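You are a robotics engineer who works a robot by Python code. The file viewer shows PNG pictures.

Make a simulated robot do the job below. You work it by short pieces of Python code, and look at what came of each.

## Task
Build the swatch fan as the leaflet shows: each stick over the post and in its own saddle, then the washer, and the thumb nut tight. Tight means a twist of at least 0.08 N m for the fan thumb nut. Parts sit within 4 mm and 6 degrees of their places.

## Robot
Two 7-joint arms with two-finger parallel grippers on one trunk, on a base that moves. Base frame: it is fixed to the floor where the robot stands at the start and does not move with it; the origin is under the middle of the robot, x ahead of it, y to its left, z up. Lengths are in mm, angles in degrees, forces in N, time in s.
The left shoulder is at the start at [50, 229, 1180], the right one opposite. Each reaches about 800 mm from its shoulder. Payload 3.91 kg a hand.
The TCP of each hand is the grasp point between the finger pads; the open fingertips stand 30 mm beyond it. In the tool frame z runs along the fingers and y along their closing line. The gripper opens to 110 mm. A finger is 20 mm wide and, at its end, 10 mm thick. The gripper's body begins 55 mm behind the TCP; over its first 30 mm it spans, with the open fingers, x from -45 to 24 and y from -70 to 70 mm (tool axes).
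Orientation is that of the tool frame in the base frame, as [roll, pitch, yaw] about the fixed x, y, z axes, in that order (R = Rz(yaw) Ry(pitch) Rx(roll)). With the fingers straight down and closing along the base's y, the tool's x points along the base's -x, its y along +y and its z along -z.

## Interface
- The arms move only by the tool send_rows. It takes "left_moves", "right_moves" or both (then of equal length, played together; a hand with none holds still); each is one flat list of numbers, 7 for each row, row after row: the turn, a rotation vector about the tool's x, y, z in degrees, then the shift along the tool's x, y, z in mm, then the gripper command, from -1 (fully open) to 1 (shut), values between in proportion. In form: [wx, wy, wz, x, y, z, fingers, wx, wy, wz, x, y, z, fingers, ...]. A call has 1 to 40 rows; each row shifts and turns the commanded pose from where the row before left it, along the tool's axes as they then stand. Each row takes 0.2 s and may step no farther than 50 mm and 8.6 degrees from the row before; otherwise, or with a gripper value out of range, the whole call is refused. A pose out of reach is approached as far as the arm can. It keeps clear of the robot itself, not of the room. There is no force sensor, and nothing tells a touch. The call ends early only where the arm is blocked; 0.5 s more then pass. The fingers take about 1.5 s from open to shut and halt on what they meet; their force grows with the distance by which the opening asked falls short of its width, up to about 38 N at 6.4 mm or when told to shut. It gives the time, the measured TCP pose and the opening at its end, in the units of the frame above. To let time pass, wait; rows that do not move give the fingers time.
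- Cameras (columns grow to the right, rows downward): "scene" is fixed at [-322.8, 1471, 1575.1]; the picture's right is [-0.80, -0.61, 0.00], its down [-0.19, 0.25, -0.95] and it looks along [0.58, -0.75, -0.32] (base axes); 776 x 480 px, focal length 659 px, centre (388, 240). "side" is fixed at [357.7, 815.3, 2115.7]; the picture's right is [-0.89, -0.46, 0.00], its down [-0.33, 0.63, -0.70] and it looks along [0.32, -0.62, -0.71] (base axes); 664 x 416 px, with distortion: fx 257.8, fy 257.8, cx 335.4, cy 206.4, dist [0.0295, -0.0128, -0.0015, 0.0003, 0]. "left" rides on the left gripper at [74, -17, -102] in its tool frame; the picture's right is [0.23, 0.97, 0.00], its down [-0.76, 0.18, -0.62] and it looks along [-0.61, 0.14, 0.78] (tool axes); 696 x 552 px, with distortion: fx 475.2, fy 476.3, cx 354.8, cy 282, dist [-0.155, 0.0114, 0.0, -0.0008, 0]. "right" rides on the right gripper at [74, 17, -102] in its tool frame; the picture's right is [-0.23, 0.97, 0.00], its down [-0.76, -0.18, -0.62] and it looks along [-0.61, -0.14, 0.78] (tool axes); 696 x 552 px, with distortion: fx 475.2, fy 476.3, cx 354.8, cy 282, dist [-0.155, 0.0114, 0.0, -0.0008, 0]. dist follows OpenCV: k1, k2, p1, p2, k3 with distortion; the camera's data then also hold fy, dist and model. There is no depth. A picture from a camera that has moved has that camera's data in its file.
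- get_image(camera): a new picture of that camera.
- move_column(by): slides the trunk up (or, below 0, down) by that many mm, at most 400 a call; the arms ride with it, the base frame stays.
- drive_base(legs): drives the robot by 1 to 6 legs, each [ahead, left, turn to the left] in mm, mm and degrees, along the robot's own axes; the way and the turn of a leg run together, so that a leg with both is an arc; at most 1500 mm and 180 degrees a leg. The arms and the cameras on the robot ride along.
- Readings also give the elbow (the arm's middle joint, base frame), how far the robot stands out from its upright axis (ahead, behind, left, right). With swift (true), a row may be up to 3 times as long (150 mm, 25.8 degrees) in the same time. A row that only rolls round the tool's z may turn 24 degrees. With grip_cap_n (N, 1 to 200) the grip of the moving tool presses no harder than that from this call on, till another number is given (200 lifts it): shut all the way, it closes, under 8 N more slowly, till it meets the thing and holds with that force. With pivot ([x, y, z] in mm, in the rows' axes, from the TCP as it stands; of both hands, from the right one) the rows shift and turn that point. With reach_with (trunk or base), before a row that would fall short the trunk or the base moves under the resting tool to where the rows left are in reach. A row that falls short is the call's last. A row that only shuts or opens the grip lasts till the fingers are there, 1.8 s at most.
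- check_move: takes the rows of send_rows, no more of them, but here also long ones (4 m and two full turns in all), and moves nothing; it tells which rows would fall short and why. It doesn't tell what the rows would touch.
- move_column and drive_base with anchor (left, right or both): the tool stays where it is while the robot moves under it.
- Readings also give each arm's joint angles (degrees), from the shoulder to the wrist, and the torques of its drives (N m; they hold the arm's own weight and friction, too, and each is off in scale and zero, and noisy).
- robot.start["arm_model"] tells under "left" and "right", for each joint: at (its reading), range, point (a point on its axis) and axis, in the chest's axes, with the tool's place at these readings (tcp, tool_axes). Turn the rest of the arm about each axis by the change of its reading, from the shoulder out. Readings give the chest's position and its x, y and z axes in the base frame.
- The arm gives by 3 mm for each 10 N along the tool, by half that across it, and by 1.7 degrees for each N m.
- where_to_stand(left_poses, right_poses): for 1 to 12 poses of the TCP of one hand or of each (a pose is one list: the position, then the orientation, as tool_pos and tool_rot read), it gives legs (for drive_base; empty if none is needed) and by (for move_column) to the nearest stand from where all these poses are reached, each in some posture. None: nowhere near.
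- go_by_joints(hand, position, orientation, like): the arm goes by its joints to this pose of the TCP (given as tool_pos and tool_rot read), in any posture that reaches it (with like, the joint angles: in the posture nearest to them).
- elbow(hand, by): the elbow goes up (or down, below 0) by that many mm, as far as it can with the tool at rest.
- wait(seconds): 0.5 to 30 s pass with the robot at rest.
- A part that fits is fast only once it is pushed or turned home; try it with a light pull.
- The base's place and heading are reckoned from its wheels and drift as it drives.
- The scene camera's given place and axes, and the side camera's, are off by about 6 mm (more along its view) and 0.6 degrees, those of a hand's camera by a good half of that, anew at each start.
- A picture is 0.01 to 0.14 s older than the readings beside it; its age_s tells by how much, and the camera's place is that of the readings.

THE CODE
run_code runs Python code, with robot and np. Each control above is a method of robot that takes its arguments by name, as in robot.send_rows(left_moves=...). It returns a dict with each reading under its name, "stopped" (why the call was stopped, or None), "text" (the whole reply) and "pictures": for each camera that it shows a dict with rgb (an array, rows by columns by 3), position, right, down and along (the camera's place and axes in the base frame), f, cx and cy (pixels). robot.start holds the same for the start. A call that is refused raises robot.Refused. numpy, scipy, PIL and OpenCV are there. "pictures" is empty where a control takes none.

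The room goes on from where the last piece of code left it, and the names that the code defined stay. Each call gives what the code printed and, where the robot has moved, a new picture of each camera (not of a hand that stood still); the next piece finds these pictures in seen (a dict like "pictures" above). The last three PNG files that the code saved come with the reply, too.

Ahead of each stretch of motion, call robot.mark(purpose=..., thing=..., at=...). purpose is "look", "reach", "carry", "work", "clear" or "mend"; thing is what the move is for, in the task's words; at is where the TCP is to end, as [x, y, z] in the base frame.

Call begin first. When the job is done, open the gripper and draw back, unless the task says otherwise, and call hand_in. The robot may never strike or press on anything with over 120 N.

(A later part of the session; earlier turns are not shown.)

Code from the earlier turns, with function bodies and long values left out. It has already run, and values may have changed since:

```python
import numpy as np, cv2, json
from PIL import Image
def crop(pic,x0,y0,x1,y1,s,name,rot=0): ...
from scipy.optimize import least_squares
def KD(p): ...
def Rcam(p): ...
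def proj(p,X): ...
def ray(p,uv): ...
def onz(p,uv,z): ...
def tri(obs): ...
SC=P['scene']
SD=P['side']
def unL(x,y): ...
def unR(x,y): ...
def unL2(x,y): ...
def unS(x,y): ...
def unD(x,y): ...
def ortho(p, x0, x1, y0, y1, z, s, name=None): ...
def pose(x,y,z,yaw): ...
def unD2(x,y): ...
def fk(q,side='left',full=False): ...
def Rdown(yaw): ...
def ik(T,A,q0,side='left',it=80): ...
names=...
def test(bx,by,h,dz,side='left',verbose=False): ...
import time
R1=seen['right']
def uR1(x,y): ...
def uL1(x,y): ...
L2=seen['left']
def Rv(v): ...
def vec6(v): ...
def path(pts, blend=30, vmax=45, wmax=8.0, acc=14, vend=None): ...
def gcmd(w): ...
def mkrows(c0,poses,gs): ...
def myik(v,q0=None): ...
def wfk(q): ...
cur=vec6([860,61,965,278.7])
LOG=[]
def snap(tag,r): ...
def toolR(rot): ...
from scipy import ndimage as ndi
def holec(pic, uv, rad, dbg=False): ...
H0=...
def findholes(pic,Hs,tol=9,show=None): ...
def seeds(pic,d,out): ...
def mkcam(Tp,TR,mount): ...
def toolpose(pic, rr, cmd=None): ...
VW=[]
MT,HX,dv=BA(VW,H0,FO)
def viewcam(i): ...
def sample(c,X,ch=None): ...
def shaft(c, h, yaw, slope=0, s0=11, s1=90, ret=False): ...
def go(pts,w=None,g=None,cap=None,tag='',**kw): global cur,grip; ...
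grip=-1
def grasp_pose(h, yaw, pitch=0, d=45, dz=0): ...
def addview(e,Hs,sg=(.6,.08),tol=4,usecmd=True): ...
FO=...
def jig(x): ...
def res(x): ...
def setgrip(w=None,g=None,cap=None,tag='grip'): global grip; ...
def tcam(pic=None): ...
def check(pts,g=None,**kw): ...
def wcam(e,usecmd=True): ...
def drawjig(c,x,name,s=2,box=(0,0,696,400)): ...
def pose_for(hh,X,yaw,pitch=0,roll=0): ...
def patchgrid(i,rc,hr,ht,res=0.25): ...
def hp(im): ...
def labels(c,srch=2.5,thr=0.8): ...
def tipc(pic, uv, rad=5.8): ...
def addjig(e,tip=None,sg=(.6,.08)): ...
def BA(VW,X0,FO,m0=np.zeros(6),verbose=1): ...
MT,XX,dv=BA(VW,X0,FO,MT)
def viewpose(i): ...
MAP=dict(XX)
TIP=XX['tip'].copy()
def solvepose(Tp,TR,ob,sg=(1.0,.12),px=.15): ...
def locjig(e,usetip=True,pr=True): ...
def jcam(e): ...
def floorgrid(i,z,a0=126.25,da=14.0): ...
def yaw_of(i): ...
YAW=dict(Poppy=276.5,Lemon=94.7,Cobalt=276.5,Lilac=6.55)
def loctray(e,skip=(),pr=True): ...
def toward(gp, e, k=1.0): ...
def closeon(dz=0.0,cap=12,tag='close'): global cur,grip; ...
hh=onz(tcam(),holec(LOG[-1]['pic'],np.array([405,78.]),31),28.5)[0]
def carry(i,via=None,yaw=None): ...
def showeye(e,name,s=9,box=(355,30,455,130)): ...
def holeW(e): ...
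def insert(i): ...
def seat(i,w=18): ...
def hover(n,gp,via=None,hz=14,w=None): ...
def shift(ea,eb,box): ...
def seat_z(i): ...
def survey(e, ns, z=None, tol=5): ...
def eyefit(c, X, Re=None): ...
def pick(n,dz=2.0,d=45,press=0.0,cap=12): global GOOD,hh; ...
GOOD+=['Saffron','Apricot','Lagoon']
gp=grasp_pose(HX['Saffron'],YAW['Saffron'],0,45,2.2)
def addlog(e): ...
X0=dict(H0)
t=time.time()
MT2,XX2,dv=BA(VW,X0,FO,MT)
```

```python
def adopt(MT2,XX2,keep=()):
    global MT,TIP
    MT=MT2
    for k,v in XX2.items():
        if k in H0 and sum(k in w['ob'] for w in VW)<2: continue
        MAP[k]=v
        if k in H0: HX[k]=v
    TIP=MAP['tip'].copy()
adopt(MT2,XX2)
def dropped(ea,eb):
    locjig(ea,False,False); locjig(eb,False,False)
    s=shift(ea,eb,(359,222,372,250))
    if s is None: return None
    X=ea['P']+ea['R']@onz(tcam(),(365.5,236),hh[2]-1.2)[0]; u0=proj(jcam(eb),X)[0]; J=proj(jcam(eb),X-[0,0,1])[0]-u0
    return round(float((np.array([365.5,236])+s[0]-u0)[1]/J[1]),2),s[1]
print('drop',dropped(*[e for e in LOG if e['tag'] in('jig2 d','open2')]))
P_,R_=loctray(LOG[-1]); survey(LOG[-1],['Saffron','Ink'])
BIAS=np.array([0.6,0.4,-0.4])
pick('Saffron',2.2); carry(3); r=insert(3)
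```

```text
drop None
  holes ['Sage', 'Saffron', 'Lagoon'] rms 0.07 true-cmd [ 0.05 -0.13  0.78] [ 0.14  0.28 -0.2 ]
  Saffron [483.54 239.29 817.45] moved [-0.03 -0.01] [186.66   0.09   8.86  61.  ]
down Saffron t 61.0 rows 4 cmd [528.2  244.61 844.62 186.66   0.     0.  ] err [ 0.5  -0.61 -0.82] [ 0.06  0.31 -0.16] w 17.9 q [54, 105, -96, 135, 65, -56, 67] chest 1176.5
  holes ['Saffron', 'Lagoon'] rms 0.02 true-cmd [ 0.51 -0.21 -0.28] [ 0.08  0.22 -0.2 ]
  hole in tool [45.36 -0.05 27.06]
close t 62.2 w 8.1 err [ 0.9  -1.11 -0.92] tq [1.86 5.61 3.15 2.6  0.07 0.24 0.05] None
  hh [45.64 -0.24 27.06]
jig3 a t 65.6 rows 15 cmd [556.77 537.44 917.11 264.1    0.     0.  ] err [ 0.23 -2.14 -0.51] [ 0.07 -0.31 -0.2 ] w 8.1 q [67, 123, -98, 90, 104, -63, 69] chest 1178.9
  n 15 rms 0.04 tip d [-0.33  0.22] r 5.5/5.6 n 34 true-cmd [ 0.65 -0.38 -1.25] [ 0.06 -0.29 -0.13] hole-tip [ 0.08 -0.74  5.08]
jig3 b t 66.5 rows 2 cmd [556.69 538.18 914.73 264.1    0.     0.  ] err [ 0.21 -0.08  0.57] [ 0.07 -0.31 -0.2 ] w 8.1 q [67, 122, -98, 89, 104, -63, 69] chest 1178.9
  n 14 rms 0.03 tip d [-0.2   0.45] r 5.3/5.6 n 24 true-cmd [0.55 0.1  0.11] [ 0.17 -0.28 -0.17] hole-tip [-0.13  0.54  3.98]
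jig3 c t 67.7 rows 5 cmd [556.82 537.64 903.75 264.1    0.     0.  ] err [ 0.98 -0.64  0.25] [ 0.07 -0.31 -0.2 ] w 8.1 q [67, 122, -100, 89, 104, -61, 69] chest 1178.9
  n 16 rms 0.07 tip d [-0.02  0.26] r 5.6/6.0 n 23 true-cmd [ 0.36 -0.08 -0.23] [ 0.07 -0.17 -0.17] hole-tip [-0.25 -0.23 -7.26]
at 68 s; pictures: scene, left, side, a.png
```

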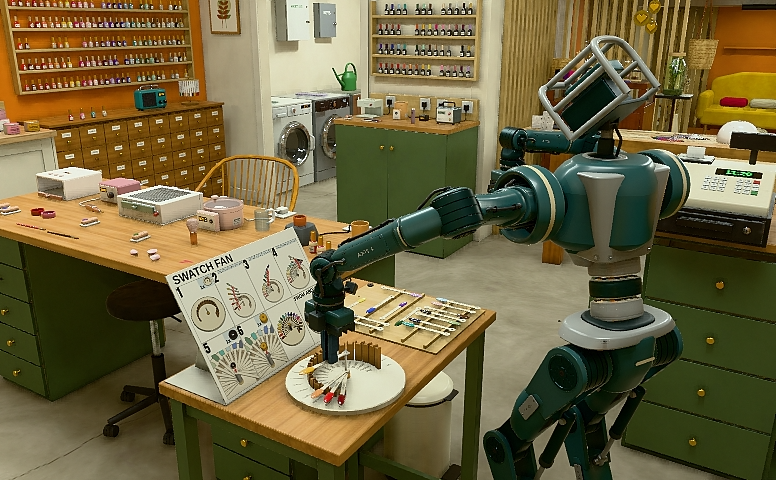

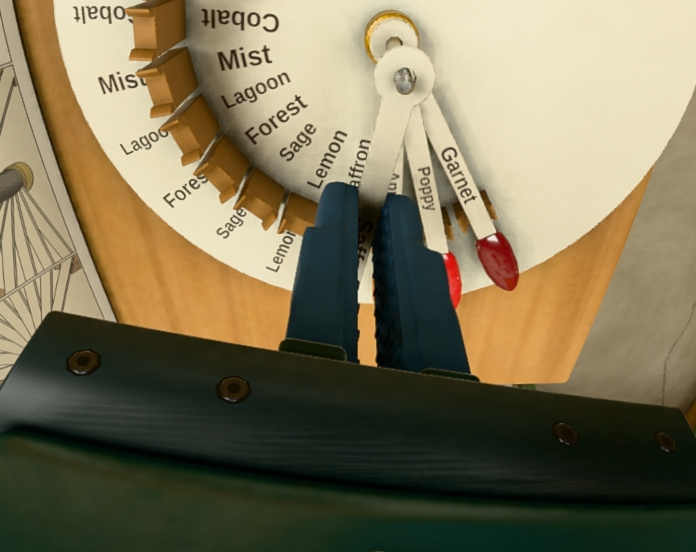

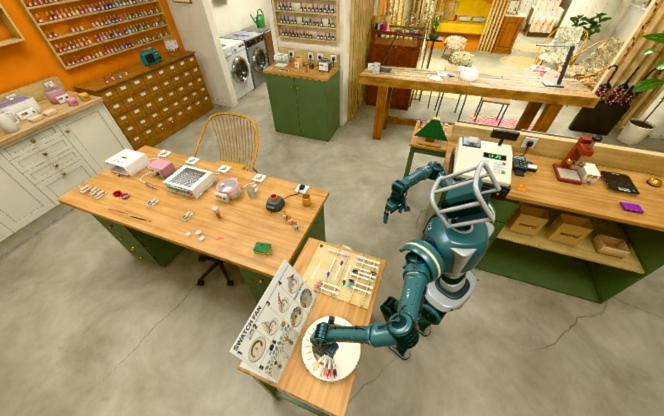

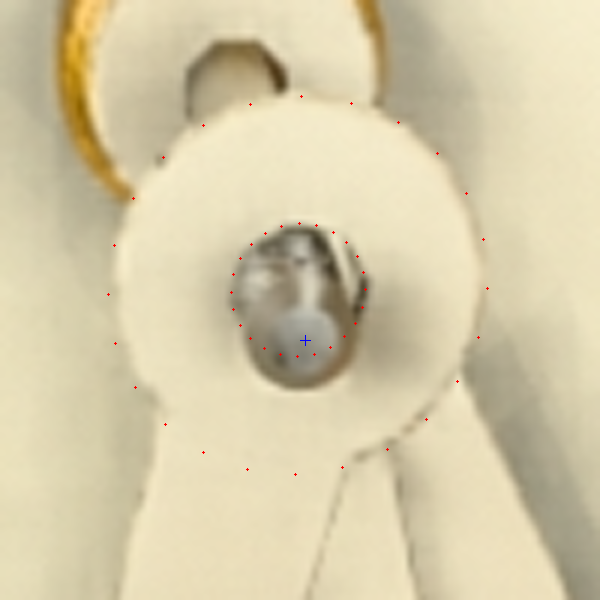

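```python
seat(3)
c1=viewcam(1); c2=viewcam(2)
print('BR',tri([(c1,(262.5,193.5)),(c2,(520,60))]))
def edgeplane(c,a,b):
    n=np.cross(ray(c,a)[0],ray(c,b)[0]); n/=np.linalg.norm(n); return n,n@c['position']
crop(L2,490,40,696,400,2.5,'b.png')
n1,d1=edgeplane(c1,(262.5,193.5),(238,340)); print(n1,d1,c1['position'],c2['position'])
```

```text
jig3 d t 69.3 rows 7 cmd [556.97 537.78 864.7  264.1    0.     0.  ] err [ 1.23 -1.48  1.6 ] [ 0.16 -0.42 -0.3 ] w 8.1 q [68, 118, -107, 86, 105, -55, 69] chest 1178.9
  n 11 rms 0.10  true-cmd [ 0.25 -0.39  1.29] [ 0.04 -0.31 -0.16] hole-tip [ -0.13  -0.42 -44.77]
  above seat 4.68 tips above previous 2.94
jig3 e t 69.8 rows 1 cmd [556.97 537.78 862.17 264.1    0.     0.  ] err [ 0.43 -0.68  1.23] [ 0.07 -0.31 -0.1 ] w 8.1 q [68, 118, -107, 86, 105, -55, 69] chest 1178.9
  n 11 rms 0.11  true-cmd [ 0.24 -0.32  0.98] [ 0.   -0.23 -0.12] hole-tip [ -0.15  -0.37 -47.58]
  above seat 1.87
open3 t 70.3 w 17.5 err [ 1.93 -1.48  1.83] None
BR (array([737.38, 306.32, 801.18]), [array([-0.21, -0.47]), array([0.39, 0.45])])
[-0.04 -1.    0.08] -274.0772895766932 [ 512.43  345.64 1199.73] [ 630.23  188.51 1199.55]
at 70 s; pictures: scene, left, side, a.png, b.png
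```

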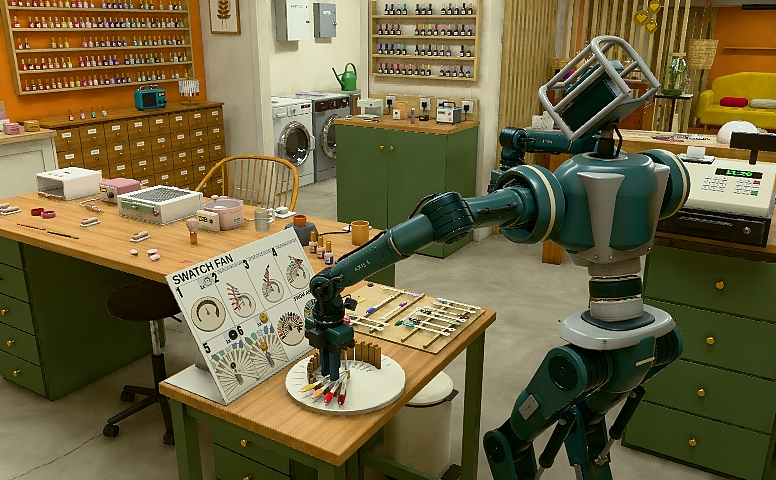

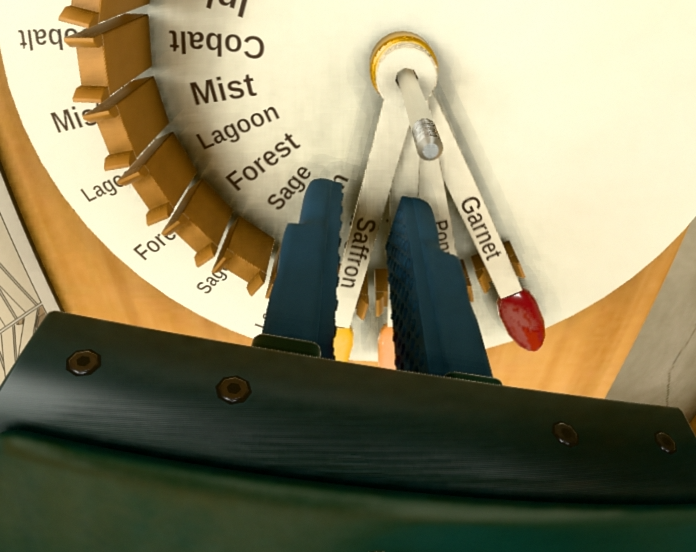

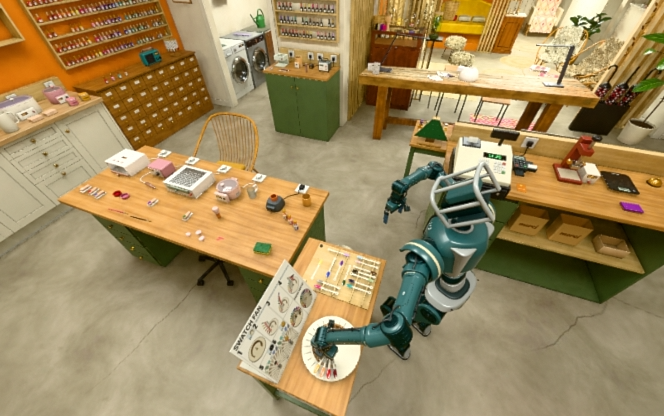

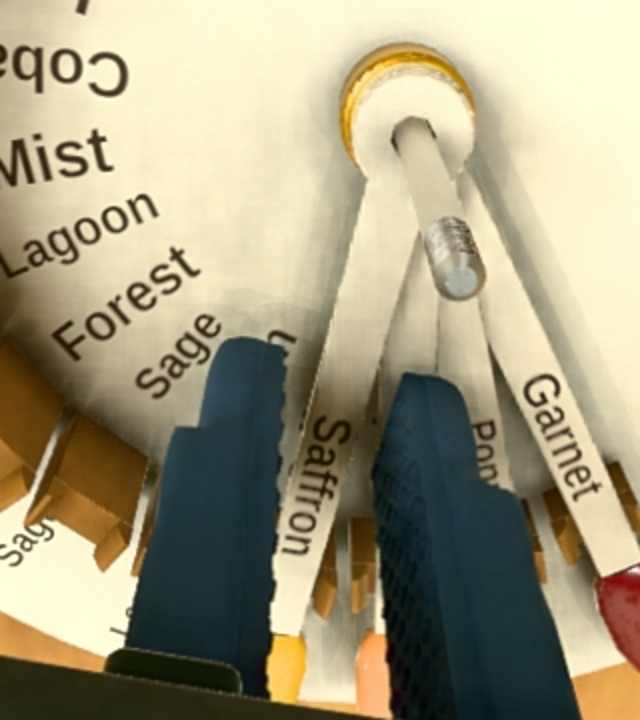

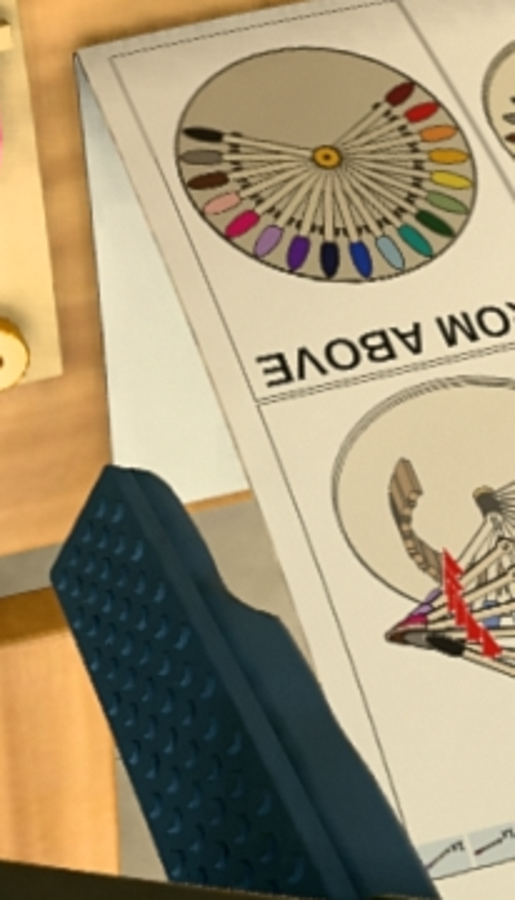

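```python
n2,d2=edgeplane(c2,(520,60),(618,312))
def ledge(z):
    return np.r_[np.linalg.solve([n1[:2],n2[:2]],[d1-n1[2]*z,d2-n2[2]*z]),z]
print(ledge(801),ledge(900),ledge(1063))
LB=ledge(801); LU=ledge(1065)-LB; LH=np.linalg.norm(LU); LU/=LH
LV=onz(c1,(666,239),801)[0]-LB; print(LV); LV-=LU*(LV@LU); LW=np.linalg.norm(LV); LV/=LW
def ldist(X):
    d=X-LB; a=np.clip(d@LU,0,LH); b=np.clip(d@LV,0,LW); return np.linalg.norm(d-a[:,None]*LU-b[:,None]*LV,axis=1)
def boxpts(x0,x1,y0,y1,z0,z1,n=5): return np.array([(x,y,z) for x in np.linspace(x0,x1,n) for y in np.linspace(y0,y1,n) for z in np.linspace(z0,z1,n)])
BODY=np.r_[boxpts(-45,24,-70,70,-85,-55),boxpts(-50,50,-50,50,-240,-85),boxpts(55,100,-42,5,-135,-85),boxpts(-10,10,-25,25,-55,30,3)]
STK=np.array([(x,y,28) for x in np.linspace(-90,54,13) for y in (-8,8)])
def clearance(ps,stick):
    B=np.r_[BODY,STK] if stick else BODY
    return round(float(min(ldist(p[:3]+B@Rv(p).T).min() for p in ps)),1)
def checked(pts,bl,stick,mind=15,**kw):
    ps=path([cur]+pts,blend=bl,**kw); cl=clearance(path([cur]+pts,blend=bl,vmax=12,wmax=2.13),stick); print('  leaflet clearance',cl)
    if cl<mind: raise RuntimeError('leaflet')
    c=robot.check_move(left_moves=mkrows(cur,ps if len(ps)<=40 else ps[1::2]+ps[-1:],grip))
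    if 'every row is in reach' not in c['text']: print(c['text']); raise RuntimeError('reach')
def midway(a,b,xy,z=935):
    # a via pose at xy with the turn shared by length
    la=np.linalg.norm(a[:2]-xy); lb=np.linalg.norm(b[:2]-xy); return vec6([xy[0],xy[1],z,a[3]+(b[3]-a[3])*la/(la+lb)])
def hover(n,gp,via=None,hz=14,w=None,top=925):
    up=cur+[0,0,945-cur[2],0,0,0]; tp=gp.copy(); tp[2]=top
    pts=[up]+([midway(up,tp,np.array(via))] if via else [])+[tp,gp+[0,0,hz,0,0,0]]; bl=[30]+([150] if via else [])+[45]
    checked(pts,bl,False,vend=9); robot.mark(purpose='reach',thing=n+' stick' if n in names else n,at=gp[:3].tolist())
    return go(pts,blend=bl,vend=9,w=w,tag='hover '+n)
def carry(i,via=None):
    yw=yaw_of(i); hv=pose_for(hh,TIP+[0,0,5.5]-BIAS,yw)
    up=cur.copy(); up[2]=925; up[4:]=0; top=hv+[0,0,22,0,0,0]
    pts=[up]+([midway(up,top,np.array(via))] if via else [])+[top,hv]; bl=[45]+([150] if via else [])+[30]
    checked(pts,bl,True,vend=8); robot.mark(purpose='carry',thing=names[i]+' stick',at=pose_for(hh,[TIP[0],TIP[1],seat_z(i)],yw)[:3].tolist())
    r=go(pts,blend=bl,vend=8,tag='jig%d a'%i); locjig(LOG[-1]); showeye(LOG[-1],'a.png',6); return r
def insert(i):
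    for k in range(3):
        d=TIP+[0,0,2.7]-holeW(LOG[-1]); e=np.hypot(*d[:2])
        if e>4 or (len(LOG[-1]['ob'])<6 and 'tip' not in LOG[-1]['ob']): raise RuntimeError('check alignment')
        if e<1.1: break
        d[2]=min(d[2],0) if k else d[2]
        go([cur+np.r_[d,0,0,0]],tag='jig%d b'%i,vmax=5,acc=2); locjig(LOG[-1])
    else: raise RuntimeError('not aligned')
    d=TIP+[0,0,-7]-holeW(LOG[-1]); gap=holeW(LOG[-1])[2]-TIP[2]
    r=go([cur+np.r_[d[:2],-max(.5,gap-3.5),0,0,0],cur+np.r_[d,0,0,0]],tag='jig%d c'%i,vmax=3,acc=1.2,vend=3,blend=1); locjig(LOG[-1]); showeye(LOG[-1],'a.png',6)
    return r
gp=grasp_pose(HX['Lemon'],YAW['Lemon'],0,45,1.2)
r=hover('Lemon',gp); P_,R_=loctray(LOG[-1])
```

```text
[738.17 306.55 801.  ] [791.63 311.93 900.  ] [ 879.65  320.8  1063.  ]
[-50.39 421.26   0.  ]
  leaflet clearance 14.9
Traceback (most recent call last):
  File "code49", line 47, in <module>
    r=hover('Lemon',gp); P_,R_=loctray(LOG[-1])
  File "code49", line 27, in hover
    checked(pts,bl,False,vend=9); robot.mark(purpose='reach',thing=n+' stick' if n in names else n,at=gp[:3].tolist())
    ~~~~~~~^^^^^^^^^^^^^^^^^^^^^
  File "code49", line 18, in checked
    if cl<mind: raise RuntimeError('leaflet')
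                ^^^^^^^^^^^^^^^^^^^^^^^^^^^^^
RuntimeError: leaflet
at 70 s; pictures: none, as the robot has not moved
```

```python
print(clearance([gp],True))
r=hover('Lemon',gp,via=(690,255)); P_,R_=loctray(LOG[-1]); survey(LOG[-1],['Lemon'])
```

```text
23.3
  leaflet clearance 23.4
hover Lemon t 76.1 rows 27 cmd [813.07 190.34 850.14  94.7    0.     0.  ] err [-0.07  0.06 -1.14] [-0.02  0.2  -0.2 ] w 18.1 q [65, 63, -79, 74, 82, -76, -52] chest 1178.9
  holes ['Iris'] rms 0.01 true-cmd [-0.48  0.65 -0.51] [ 0.    0.13 -0.19]
at 76 s; pictures: scene, left, side
```

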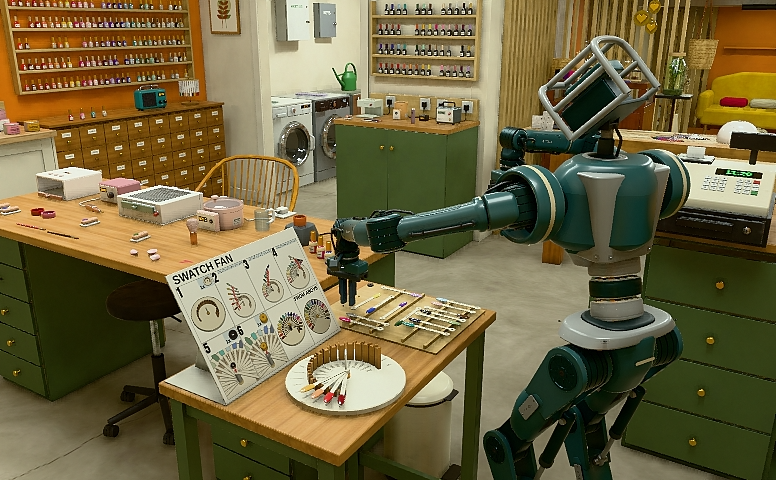

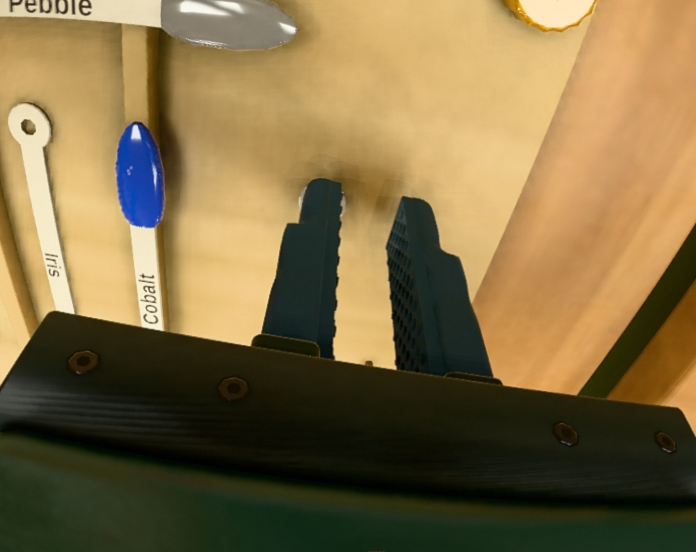

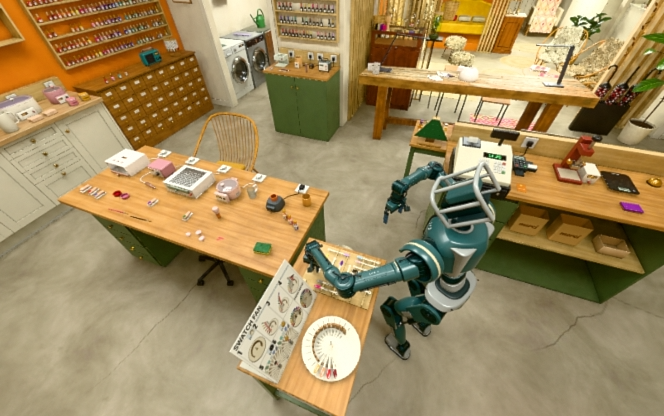

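```python
e=LOG[-1]; c=jcam(e)
print('eye now',onz(c,(322,203),807.4),'expected px',proj(c,HX['Lemon']))
crop(e['pic'],260,150,440,380,4,'a.png')
a=ortho(seen['side'],660,920,-40,320,805,1.6); b=ortho(SD,660,920,-40,320,805,1.6)
a2=ortho(seen['scene'],660,920,-40,320,805,1.6); b2=ortho(SC,660,920,-40,320,805,1.6)
Image.fromarray(np.vstack([np.hstack([a,b]),np.hstack([a2,b2])])).save('b.png')
```

```text
eye now [[799.21 184.24 807.4 ]] expected px [[400.68  69.44]]
at 76 s; pictures: a.png, b.png
```

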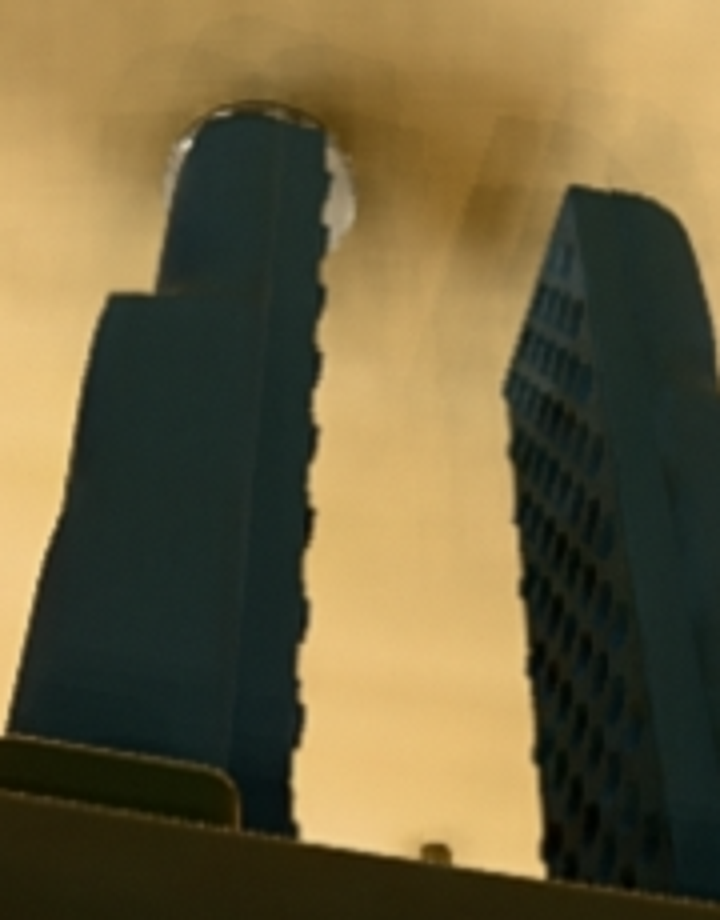

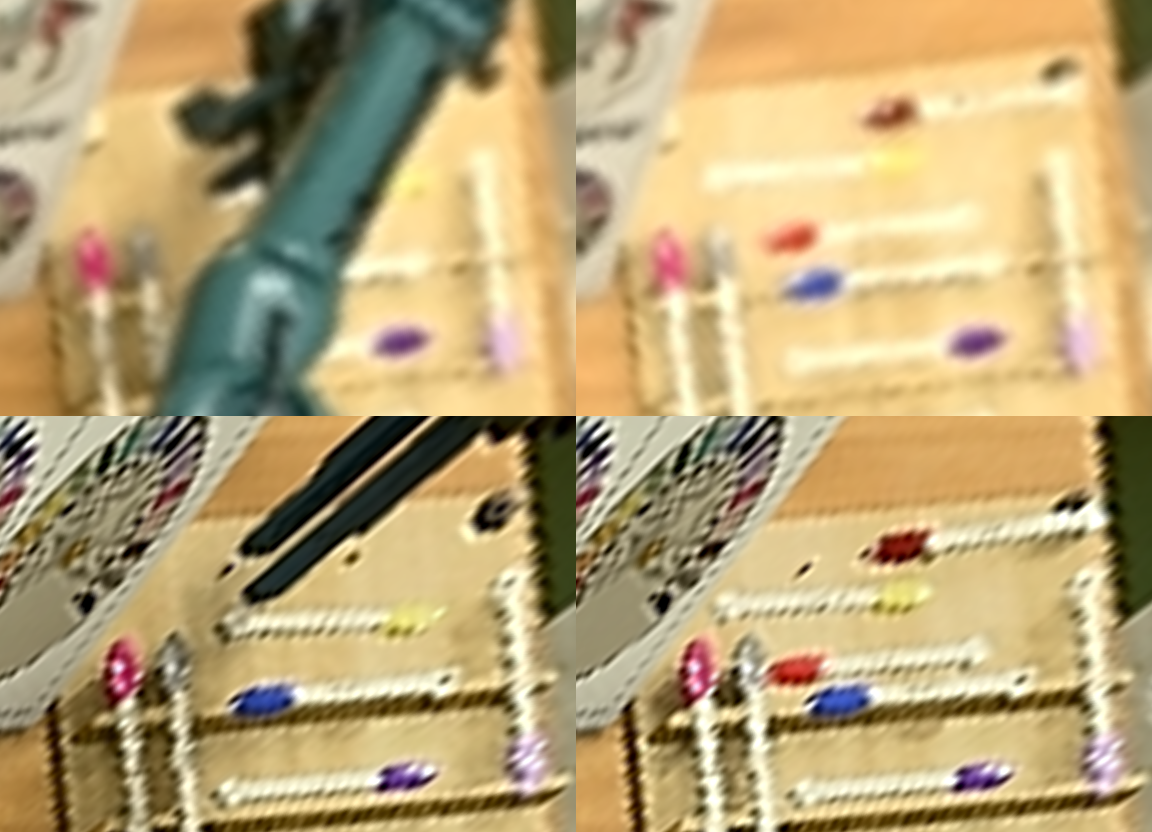

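```python
HX['Lemon']=np.array([799.2,184.2,807.34]); YAW['Lemon']=93.8; GOOD.remove('Lemon')
gp=grasp_pose(HX['Lemon'],YAW['Lemon'],0,45,1.2)
robot.mark(purpose='reach',thing='Lemon stick',at=gp[:3].tolist())
r=go([gp+[0,0,13,0,0,0]],tag='hover Lemon',vmax=20,acc=10)
P_,R_=loctray(LOG[-1]); survey(LOG[-1],['Lemon'],tol=7)
```

```text
hover Lemon t 77.6 rows 4 cmd [802.18 139.3  849.14  93.8    0.     0.  ] err [-0.28 -1.    1.06] [ 0.09  0.11 -0.3 ] w 18.1 q [65, 59, -79, 78, 80, -78, -45] chest 1178.9
  holes ['Cobalt'] rms 0.01 true-cmd [0.36 0.48 0.19] [ 0.08  0.07 -0.2 ]
at 78 s; pictures: scene, left, side
```

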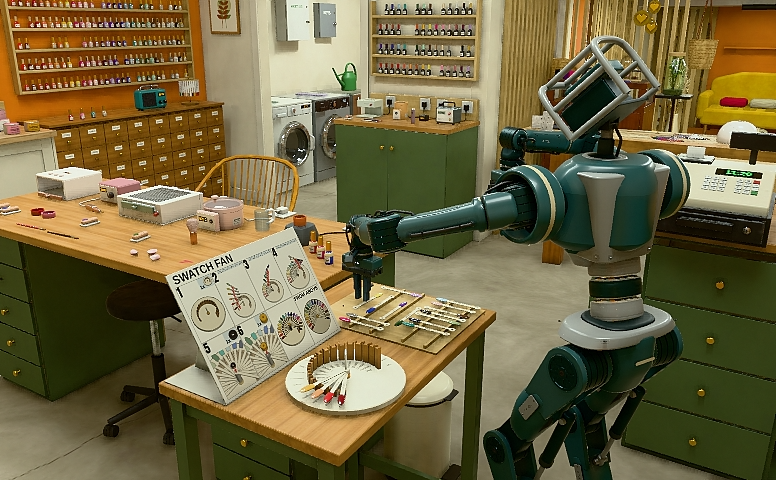

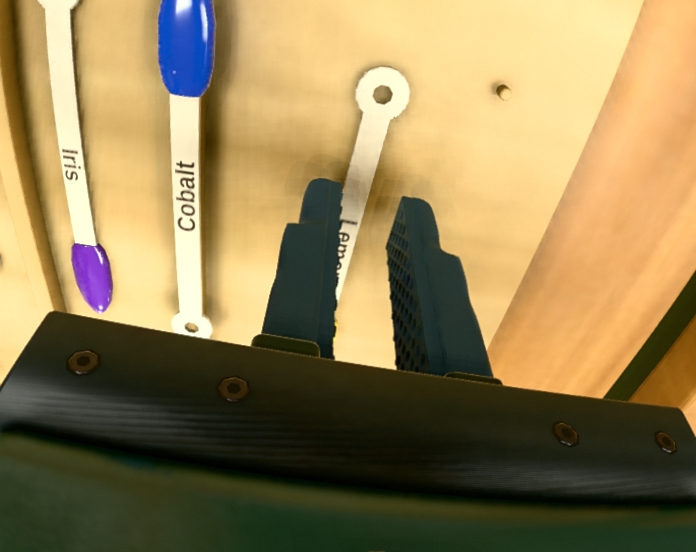

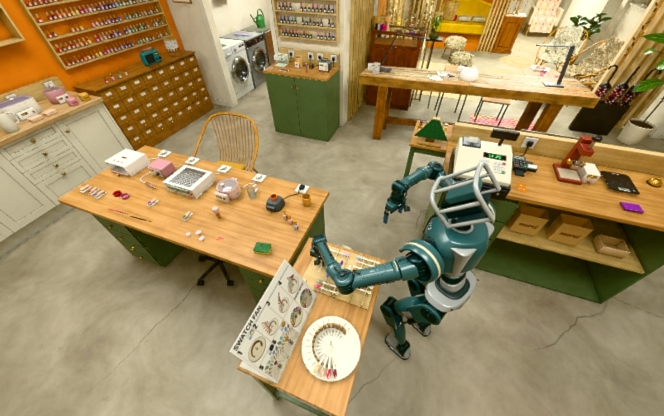

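```python
e=LOG[-1]; c=jcam(e); u=holec(e['pic'],np.array([383,94.]),27); print(u,onz(c,u,807.34))
u2=holec(seen['left'],np.array([383,94.]),27); print(u2)
HX['Lemon']=onz(c,u,807.34)[0]; print(shaft(c,HX['Lemon'],94,0,11,45),eyefit(c,HX['Lemon']))
print('prev',eyefit(jcam(LOG[-2]),onz(jcam(LOG[-2]),(325,198),807.34)[0]),onz(jcam(LOG[-2]),(325,198),807.34))
crop(e['pic'],290,50,450,350,3,'a.png')
```

```text
[382.26  94.33] [[797.18 175.34 807.34]]
[382.26  94.34]
(np.float64(93.17726458877196), np.float64(0.02691632135278855), np.float64(8.729317719500123), 14) (array([-0.04,  0.13,  8.2 ]), 62)
prev (array([-0.15, -0.31,  8.34]), 46) [[799.69 186.42 807.34]]
at 78 s; pictures: a.png
```

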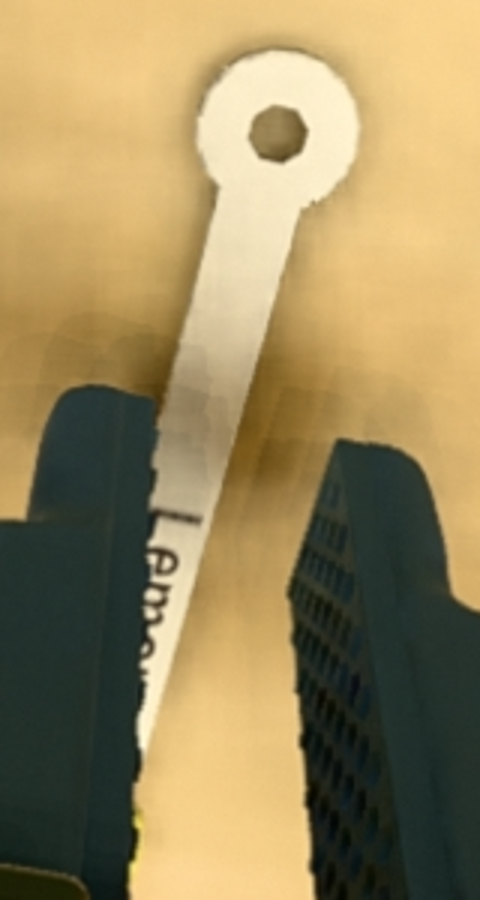

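```python
YAW['Lemon']=93.2; MAP['Lemon']=HX['Lemon']; GOOD.append('Lemon')
def pick(n,dz=2.0,d=45,press=0.0,cap=12):
    global hh,GOOD
    gp=grasp_pose(HX[n],YAW[n],0,d,dz); t=toward(gp,LOG[-1],.8); t[2]-=press
    go([t+[0,0,6,0,0,0],t],tag='down '+n,vmax=7,acc=5,vend=2.5,blend=4)
    P_,R_=loctray(LOG[-1]); ht=R_.T@(HX[n]-P_); print('  hole in tool',ht)
    if n not in LOG[-1]['ob'] or abs(ht[1])>2.5 or ht[2]>30-dz+1.6 or ht[2]>29.6: raise RuntimeError('grasp pose off')
    extra=float(np.clip(ht[2]-(30-dz)-0.2,0,1.0)) if ht[2]-(30-dz)>0.6 else 0.0
    if press and ht[2]>28.9: extra=max(extra,.6)
    r=closeon(extra,cap); GOOD=[k for k in GOOD if k!=n]
    u=holec(LOG[-1]['pic'],proj(tcam(),[ht[0],0,ht[2]])[0],31)
    if u is None or not 7.3<r['left_width']<9: raise RuntimeError('grip?')
    if extra: ht[2]-=extra*.7
    if press: ht[2]=max(ht[2],28.4)
    hh=onz(tcam(),u,ht[2])[0]; print('  hh',hh)
pick('Lemon',1.2,press=1.0); carry(4,via=(665,265)); r=insert(4)
```

```text
down Lemon t 79.0 rows 4 cmd [799.41 130.02 834.99  93.2    0.     0.  ] err [-0.11 -0.22  1.41] [-0.   0.  -0.1] w 18.1 q [64, 57, -79, 78, 79, -76, -44] chest 1178.9
  holes ['Lemon'] rms 0.01 true-cmd [ 0.81 -0.54  1.12] [ 0.01  0.04 -0.17]
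  hole in tool [45.95 -0.58 28.78]
close t 80.0 w 8.1 err [-0.51 -1.02  1.91] tq [10.04  4.65  4.41  1.92 -0.01  0.21  0.05] None
  hh [44.99  0.1  28.78]
  leaflet clearance 45.5
jig4 a t 86.0 rows 25 cmd [567.73 534.29 918.33 250.1    0.     0.  ] err [-0.43 -0.69  1.47] [0.16 0.15 0.  ] w 8.1 q [66, 121, -96, 89, 104, -64, 56] chest 1178.9
  n 13 rms 0.08 tip d [0.13 0.31] r 5.2/5.4 n 20 true-cmd [-1.    0.    0.47] [0.02 0.14 0.03] hole-tip [-1.65 -0.4   6.4 ]
jig4 b t 87.1 rows 3 cmd [569.38 534.68 914.63 250.1    0.     0.  ] err [-0.78 -1.18 -0.83] [0.2  0.25 0.  ] w 8.1 q [66, 120, -96, 88, 104, -64, 56] chest 1178.9
  n 15 rms 0.09 tip d [-0.14  0.39] r 5.5/5.6 n 36 true-cmd [-0.29 -0.33 -0.43] [0.05 0.16 0.04] hole-tip [ 0.7  -0.32  1.78]
jig4 c t 88.1 rows 4 cmd [568.68 535.   905.85 250.1    0.     0.  ] err [ 1.12 -0.6  -0.55] [0.16 0.15 0.  ] w 8.1 q [66, 120, -98, 88, 105, -62, 56] chest 1178.9
  n 14 rms 0.09 tip d [-0.04  0.41] r 5.8/5.9 n 33 true-cmd [ 0.12 -0.46  0.05] [0.04 0.17 0.02] hole-tip [ 0.4  -0.12 -6.51]
at 88 s; pictures: scene, left, side, a.png
```

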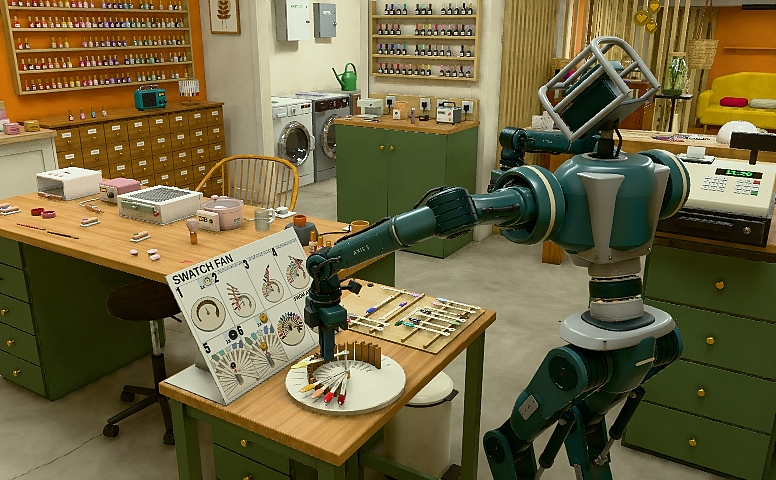

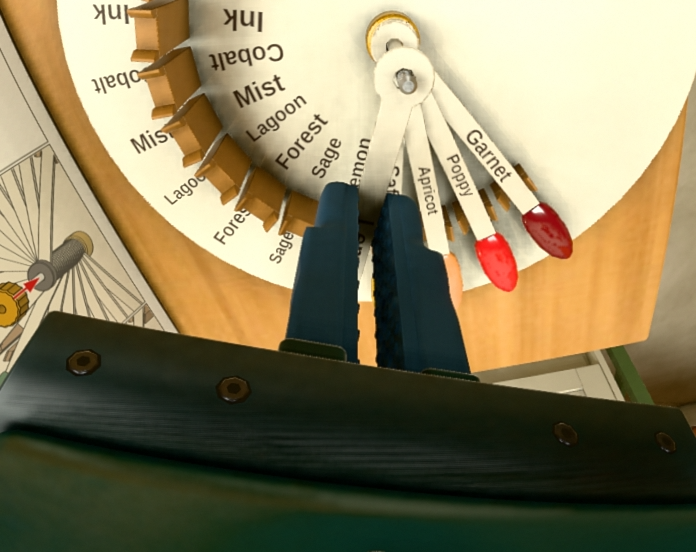

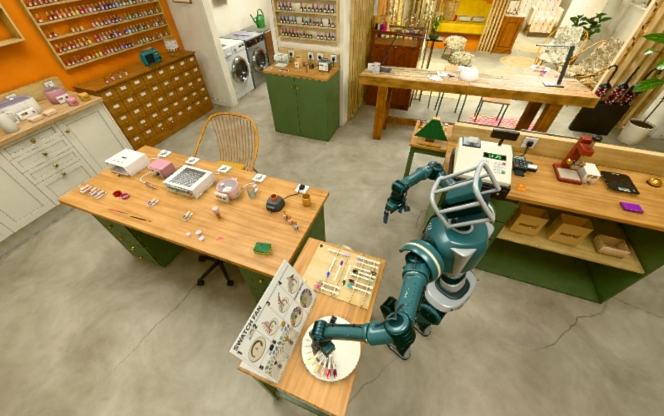

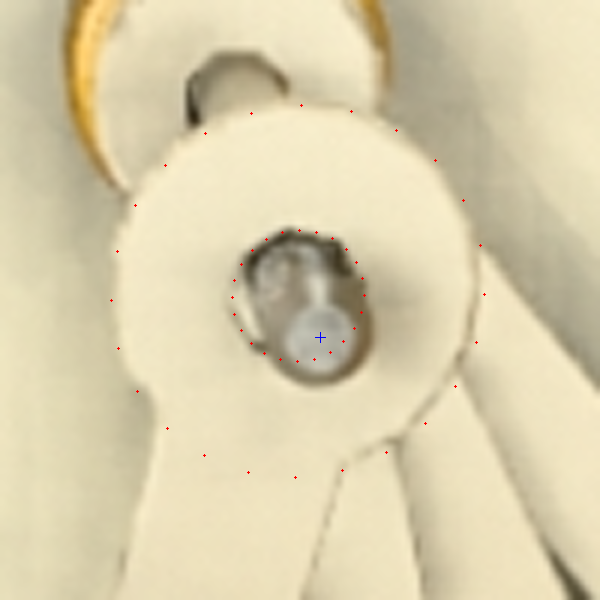

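```python
seat(4)
eA=[e for e in LOG if e['tag']=='hover Apricot'][0]; cA=jcam(eA)
im=ortho(cA,480,670,40,200,817,4.5); Image.fromarray(im).save('b.png')
print(shaft(cA,HX['Sage'],6,0,11,88))
im=ortho(R1 ,480,670,-45,200,811,3); Image.fromarray(im).save('c.png')
```

```text
jig4 d t 89.9 rows 7 cmd [568.44 535.08 866.74 250.1    0.     0.  ] err [ 0.36  0.02 -0.04] [0.16 0.15 0.  ] w 8.1 q [67, 116, -105, 85, 106, -56, 56] chest 1178.9
  n 7 rms 0.04  true-cmd [ 0.26 -0.19  0.46] [-0.01  0.05  0.04] hole-tip [  0.37   0.18 -45.2 ]
  above seat 1.85 tips above previous 1.83
jig4 e t 90.5 rows 1 cmd [568.44 535.08 865.31 250.1    0.     0.  ] err [ 1.46 -0.28  0.99] [0.16 0.15 0.  ] w 8.1 q [67, 116, -105, 85, 106, -56, 56] chest 1178.9
  n 8 rms 0.14  true-cmd [ 0.25 -0.16  0.53] [-0.04  0.12  0.02] hole-tip [  0.31   0.21 -46.53]
  above seat 0.52
open4 t 91.0 w 17.9 err [ 1.46 -1.38  0.49] None
(np.float64(5.59220931897187), np.float64(0.0759715656167858), np.float64(9.130745785803878), 77)
at 91 s; pictures: scene, left, side, a.png, b.png, c.png
```

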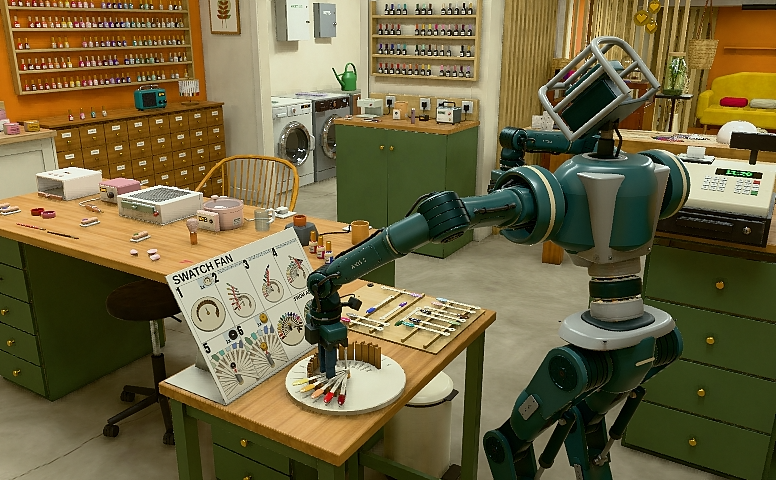

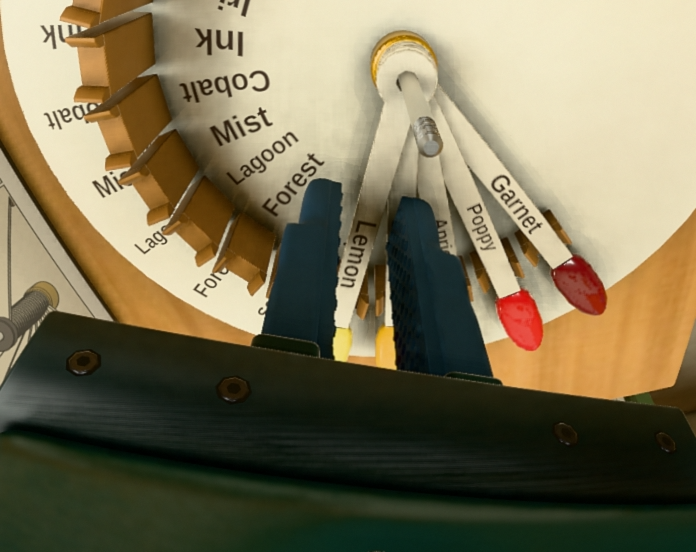

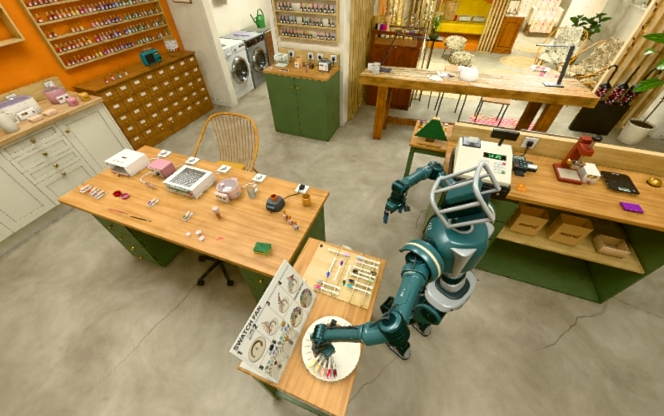

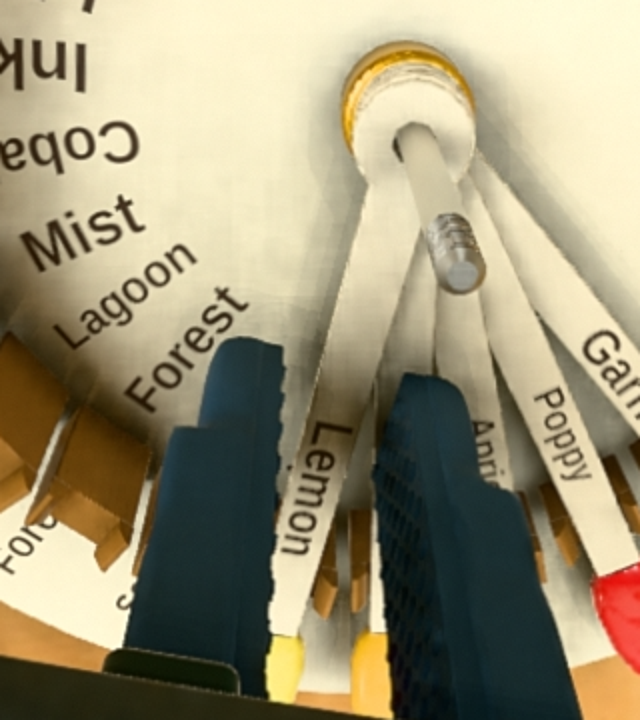

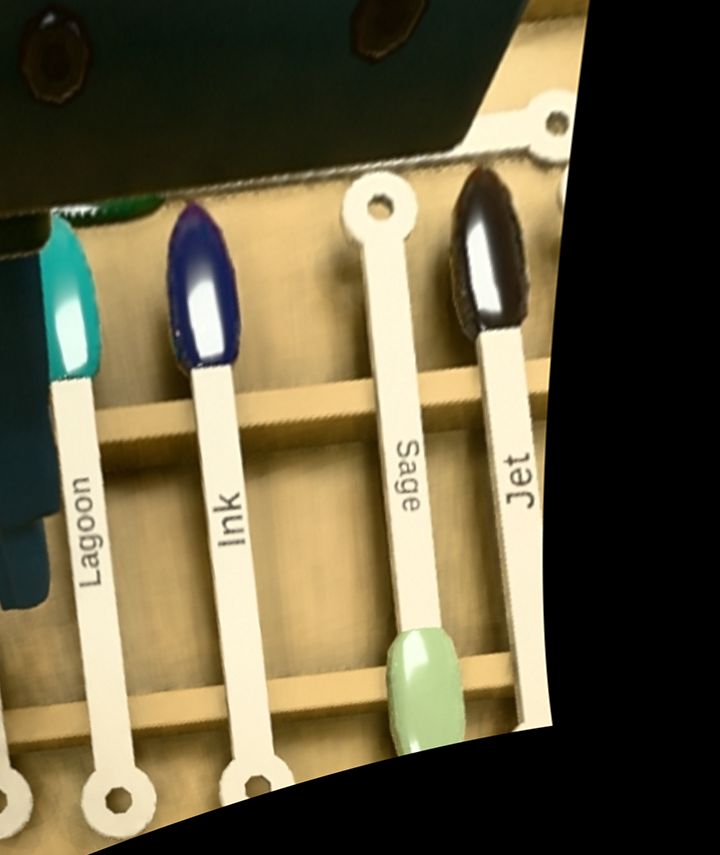

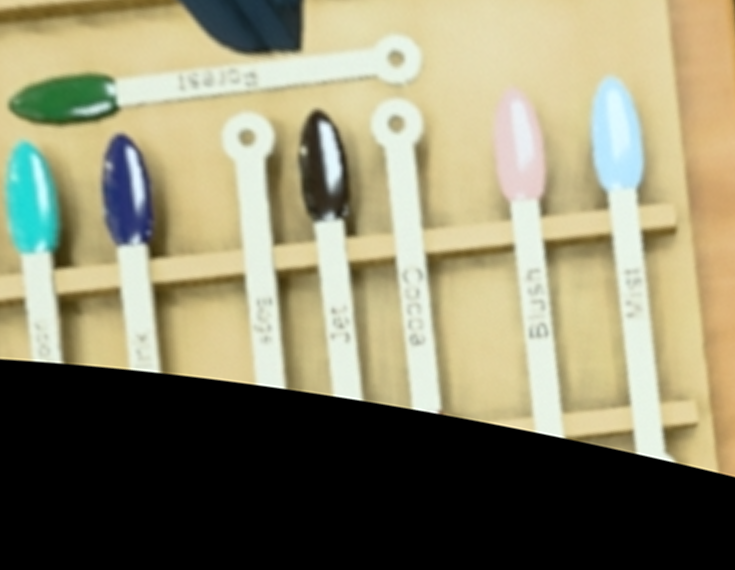

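```python
YAW['Sage']=5.6
WM=14.0
def hover(n,gp,via=None,hz=14,w=None,top=925):
    global WM
    up=cur+[0,0,945-cur[2],0,0,0]; tp=gp.copy(); tp[2]=top
    pts=[up]+([midway(up,tp,np.array(via))] if via else [])+[tp,gp+[0,0,hz,0,0,0]]; bl=[30]+([150] if via else [])+[45]
    checked(pts,bl,False,vend=9); robot.mark(purpose='reach',thing=n+' stick' if n in names else n,at=gp[:3].tolist())
    return go2(pts,bl,9,'hover '+n,w)
def go2(pts,bl,vend,tag,w=None):
    # like go, but a new opening is taken up only once the hand has risen
    global cur,grip,WM
    ps=path([cur]+pts,blend=bl,vend=vend,wmax=WM); g=gcmd(w) if w is not None else grip
    gs=[grip if k<3 else g for k in range(len(ps))]
    try: r=robot.send_rows(left_moves=mkrows(cur,ps,gs))
    except robot.Refused as ex:
        if WM<=8: raise
        print('refused',ex); WM=8.0; return go2(pts,bl,vend,tag,w)
    cur=ps[-1].copy(); grip=g
    if r['stopped']: print('STOPPED',r['text']); raise RuntimeError('stopped')
    snap(tag,r); e=LOG[-1]; print(tag,'t',r['clock'],'rows',len(ps),'cmd',cur,'err',e['pos']-cur[:3],'w',e['w'],'q',e['q'].round().astype(int).tolist(),'chest',e['chest'][2]); return r
def carry(i,via=None):
    yw=yaw_of(i); hv=pose_for(hh,TIP+[0,0,5.5]-BIAS,yw)
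    up=cur.copy(); up[2]=925; up[4:]=0; top=hv+[0,0,22,0,0,0]
    pts=[up]+([midway(up,top,np.array(via))] if via else [])+[top,hv]; bl=[45]+([150] if via else [])+[30]
    checked(pts,bl,True,vend=7); robot.mark(purpose='carry',thing=names[i]+' stick',at=pose_for(hh,[TIP[0],TIP[1],seat_z(i)],yw)[:3].tolist())
    r=go2(pts,bl,7,'jig%d a'%i); locjig(LOG[-1]); showeye(LOG[-1],'a.png',6); return r
gp=grasp_pose(HX['Sage'],YAW['Sage'],0,45,1.2)
r=hover('Sage',gp,w=14.5); P_,R_=loctray(LOG[-1]); survey(LOG[-1],['Sage'])
```

```text
leaflet clearance 114.1
refused row 4 steps farther than a row can; nothing moved
hover Sage t 98.7 rows 36 cmd [578.67 111.28 859.99   5.6    0.     0.  ] err [-0.97 -2.08 -2.79] w 14.8 q [55, 77, -83, 131, 66, -76, -95] chest 1180.8
  holes ['Forest', 'Sage'] rms 0.00 true-cmd [-0.83  0.26 -1.84] [ 0.19 -0.05 -0.22]
  Sage [623.46 115.67 817.19] moved [-0. -0.] [ 5.78  0.09  8.86 52.  ]
at 99 s; pictures: scene, left, side
```

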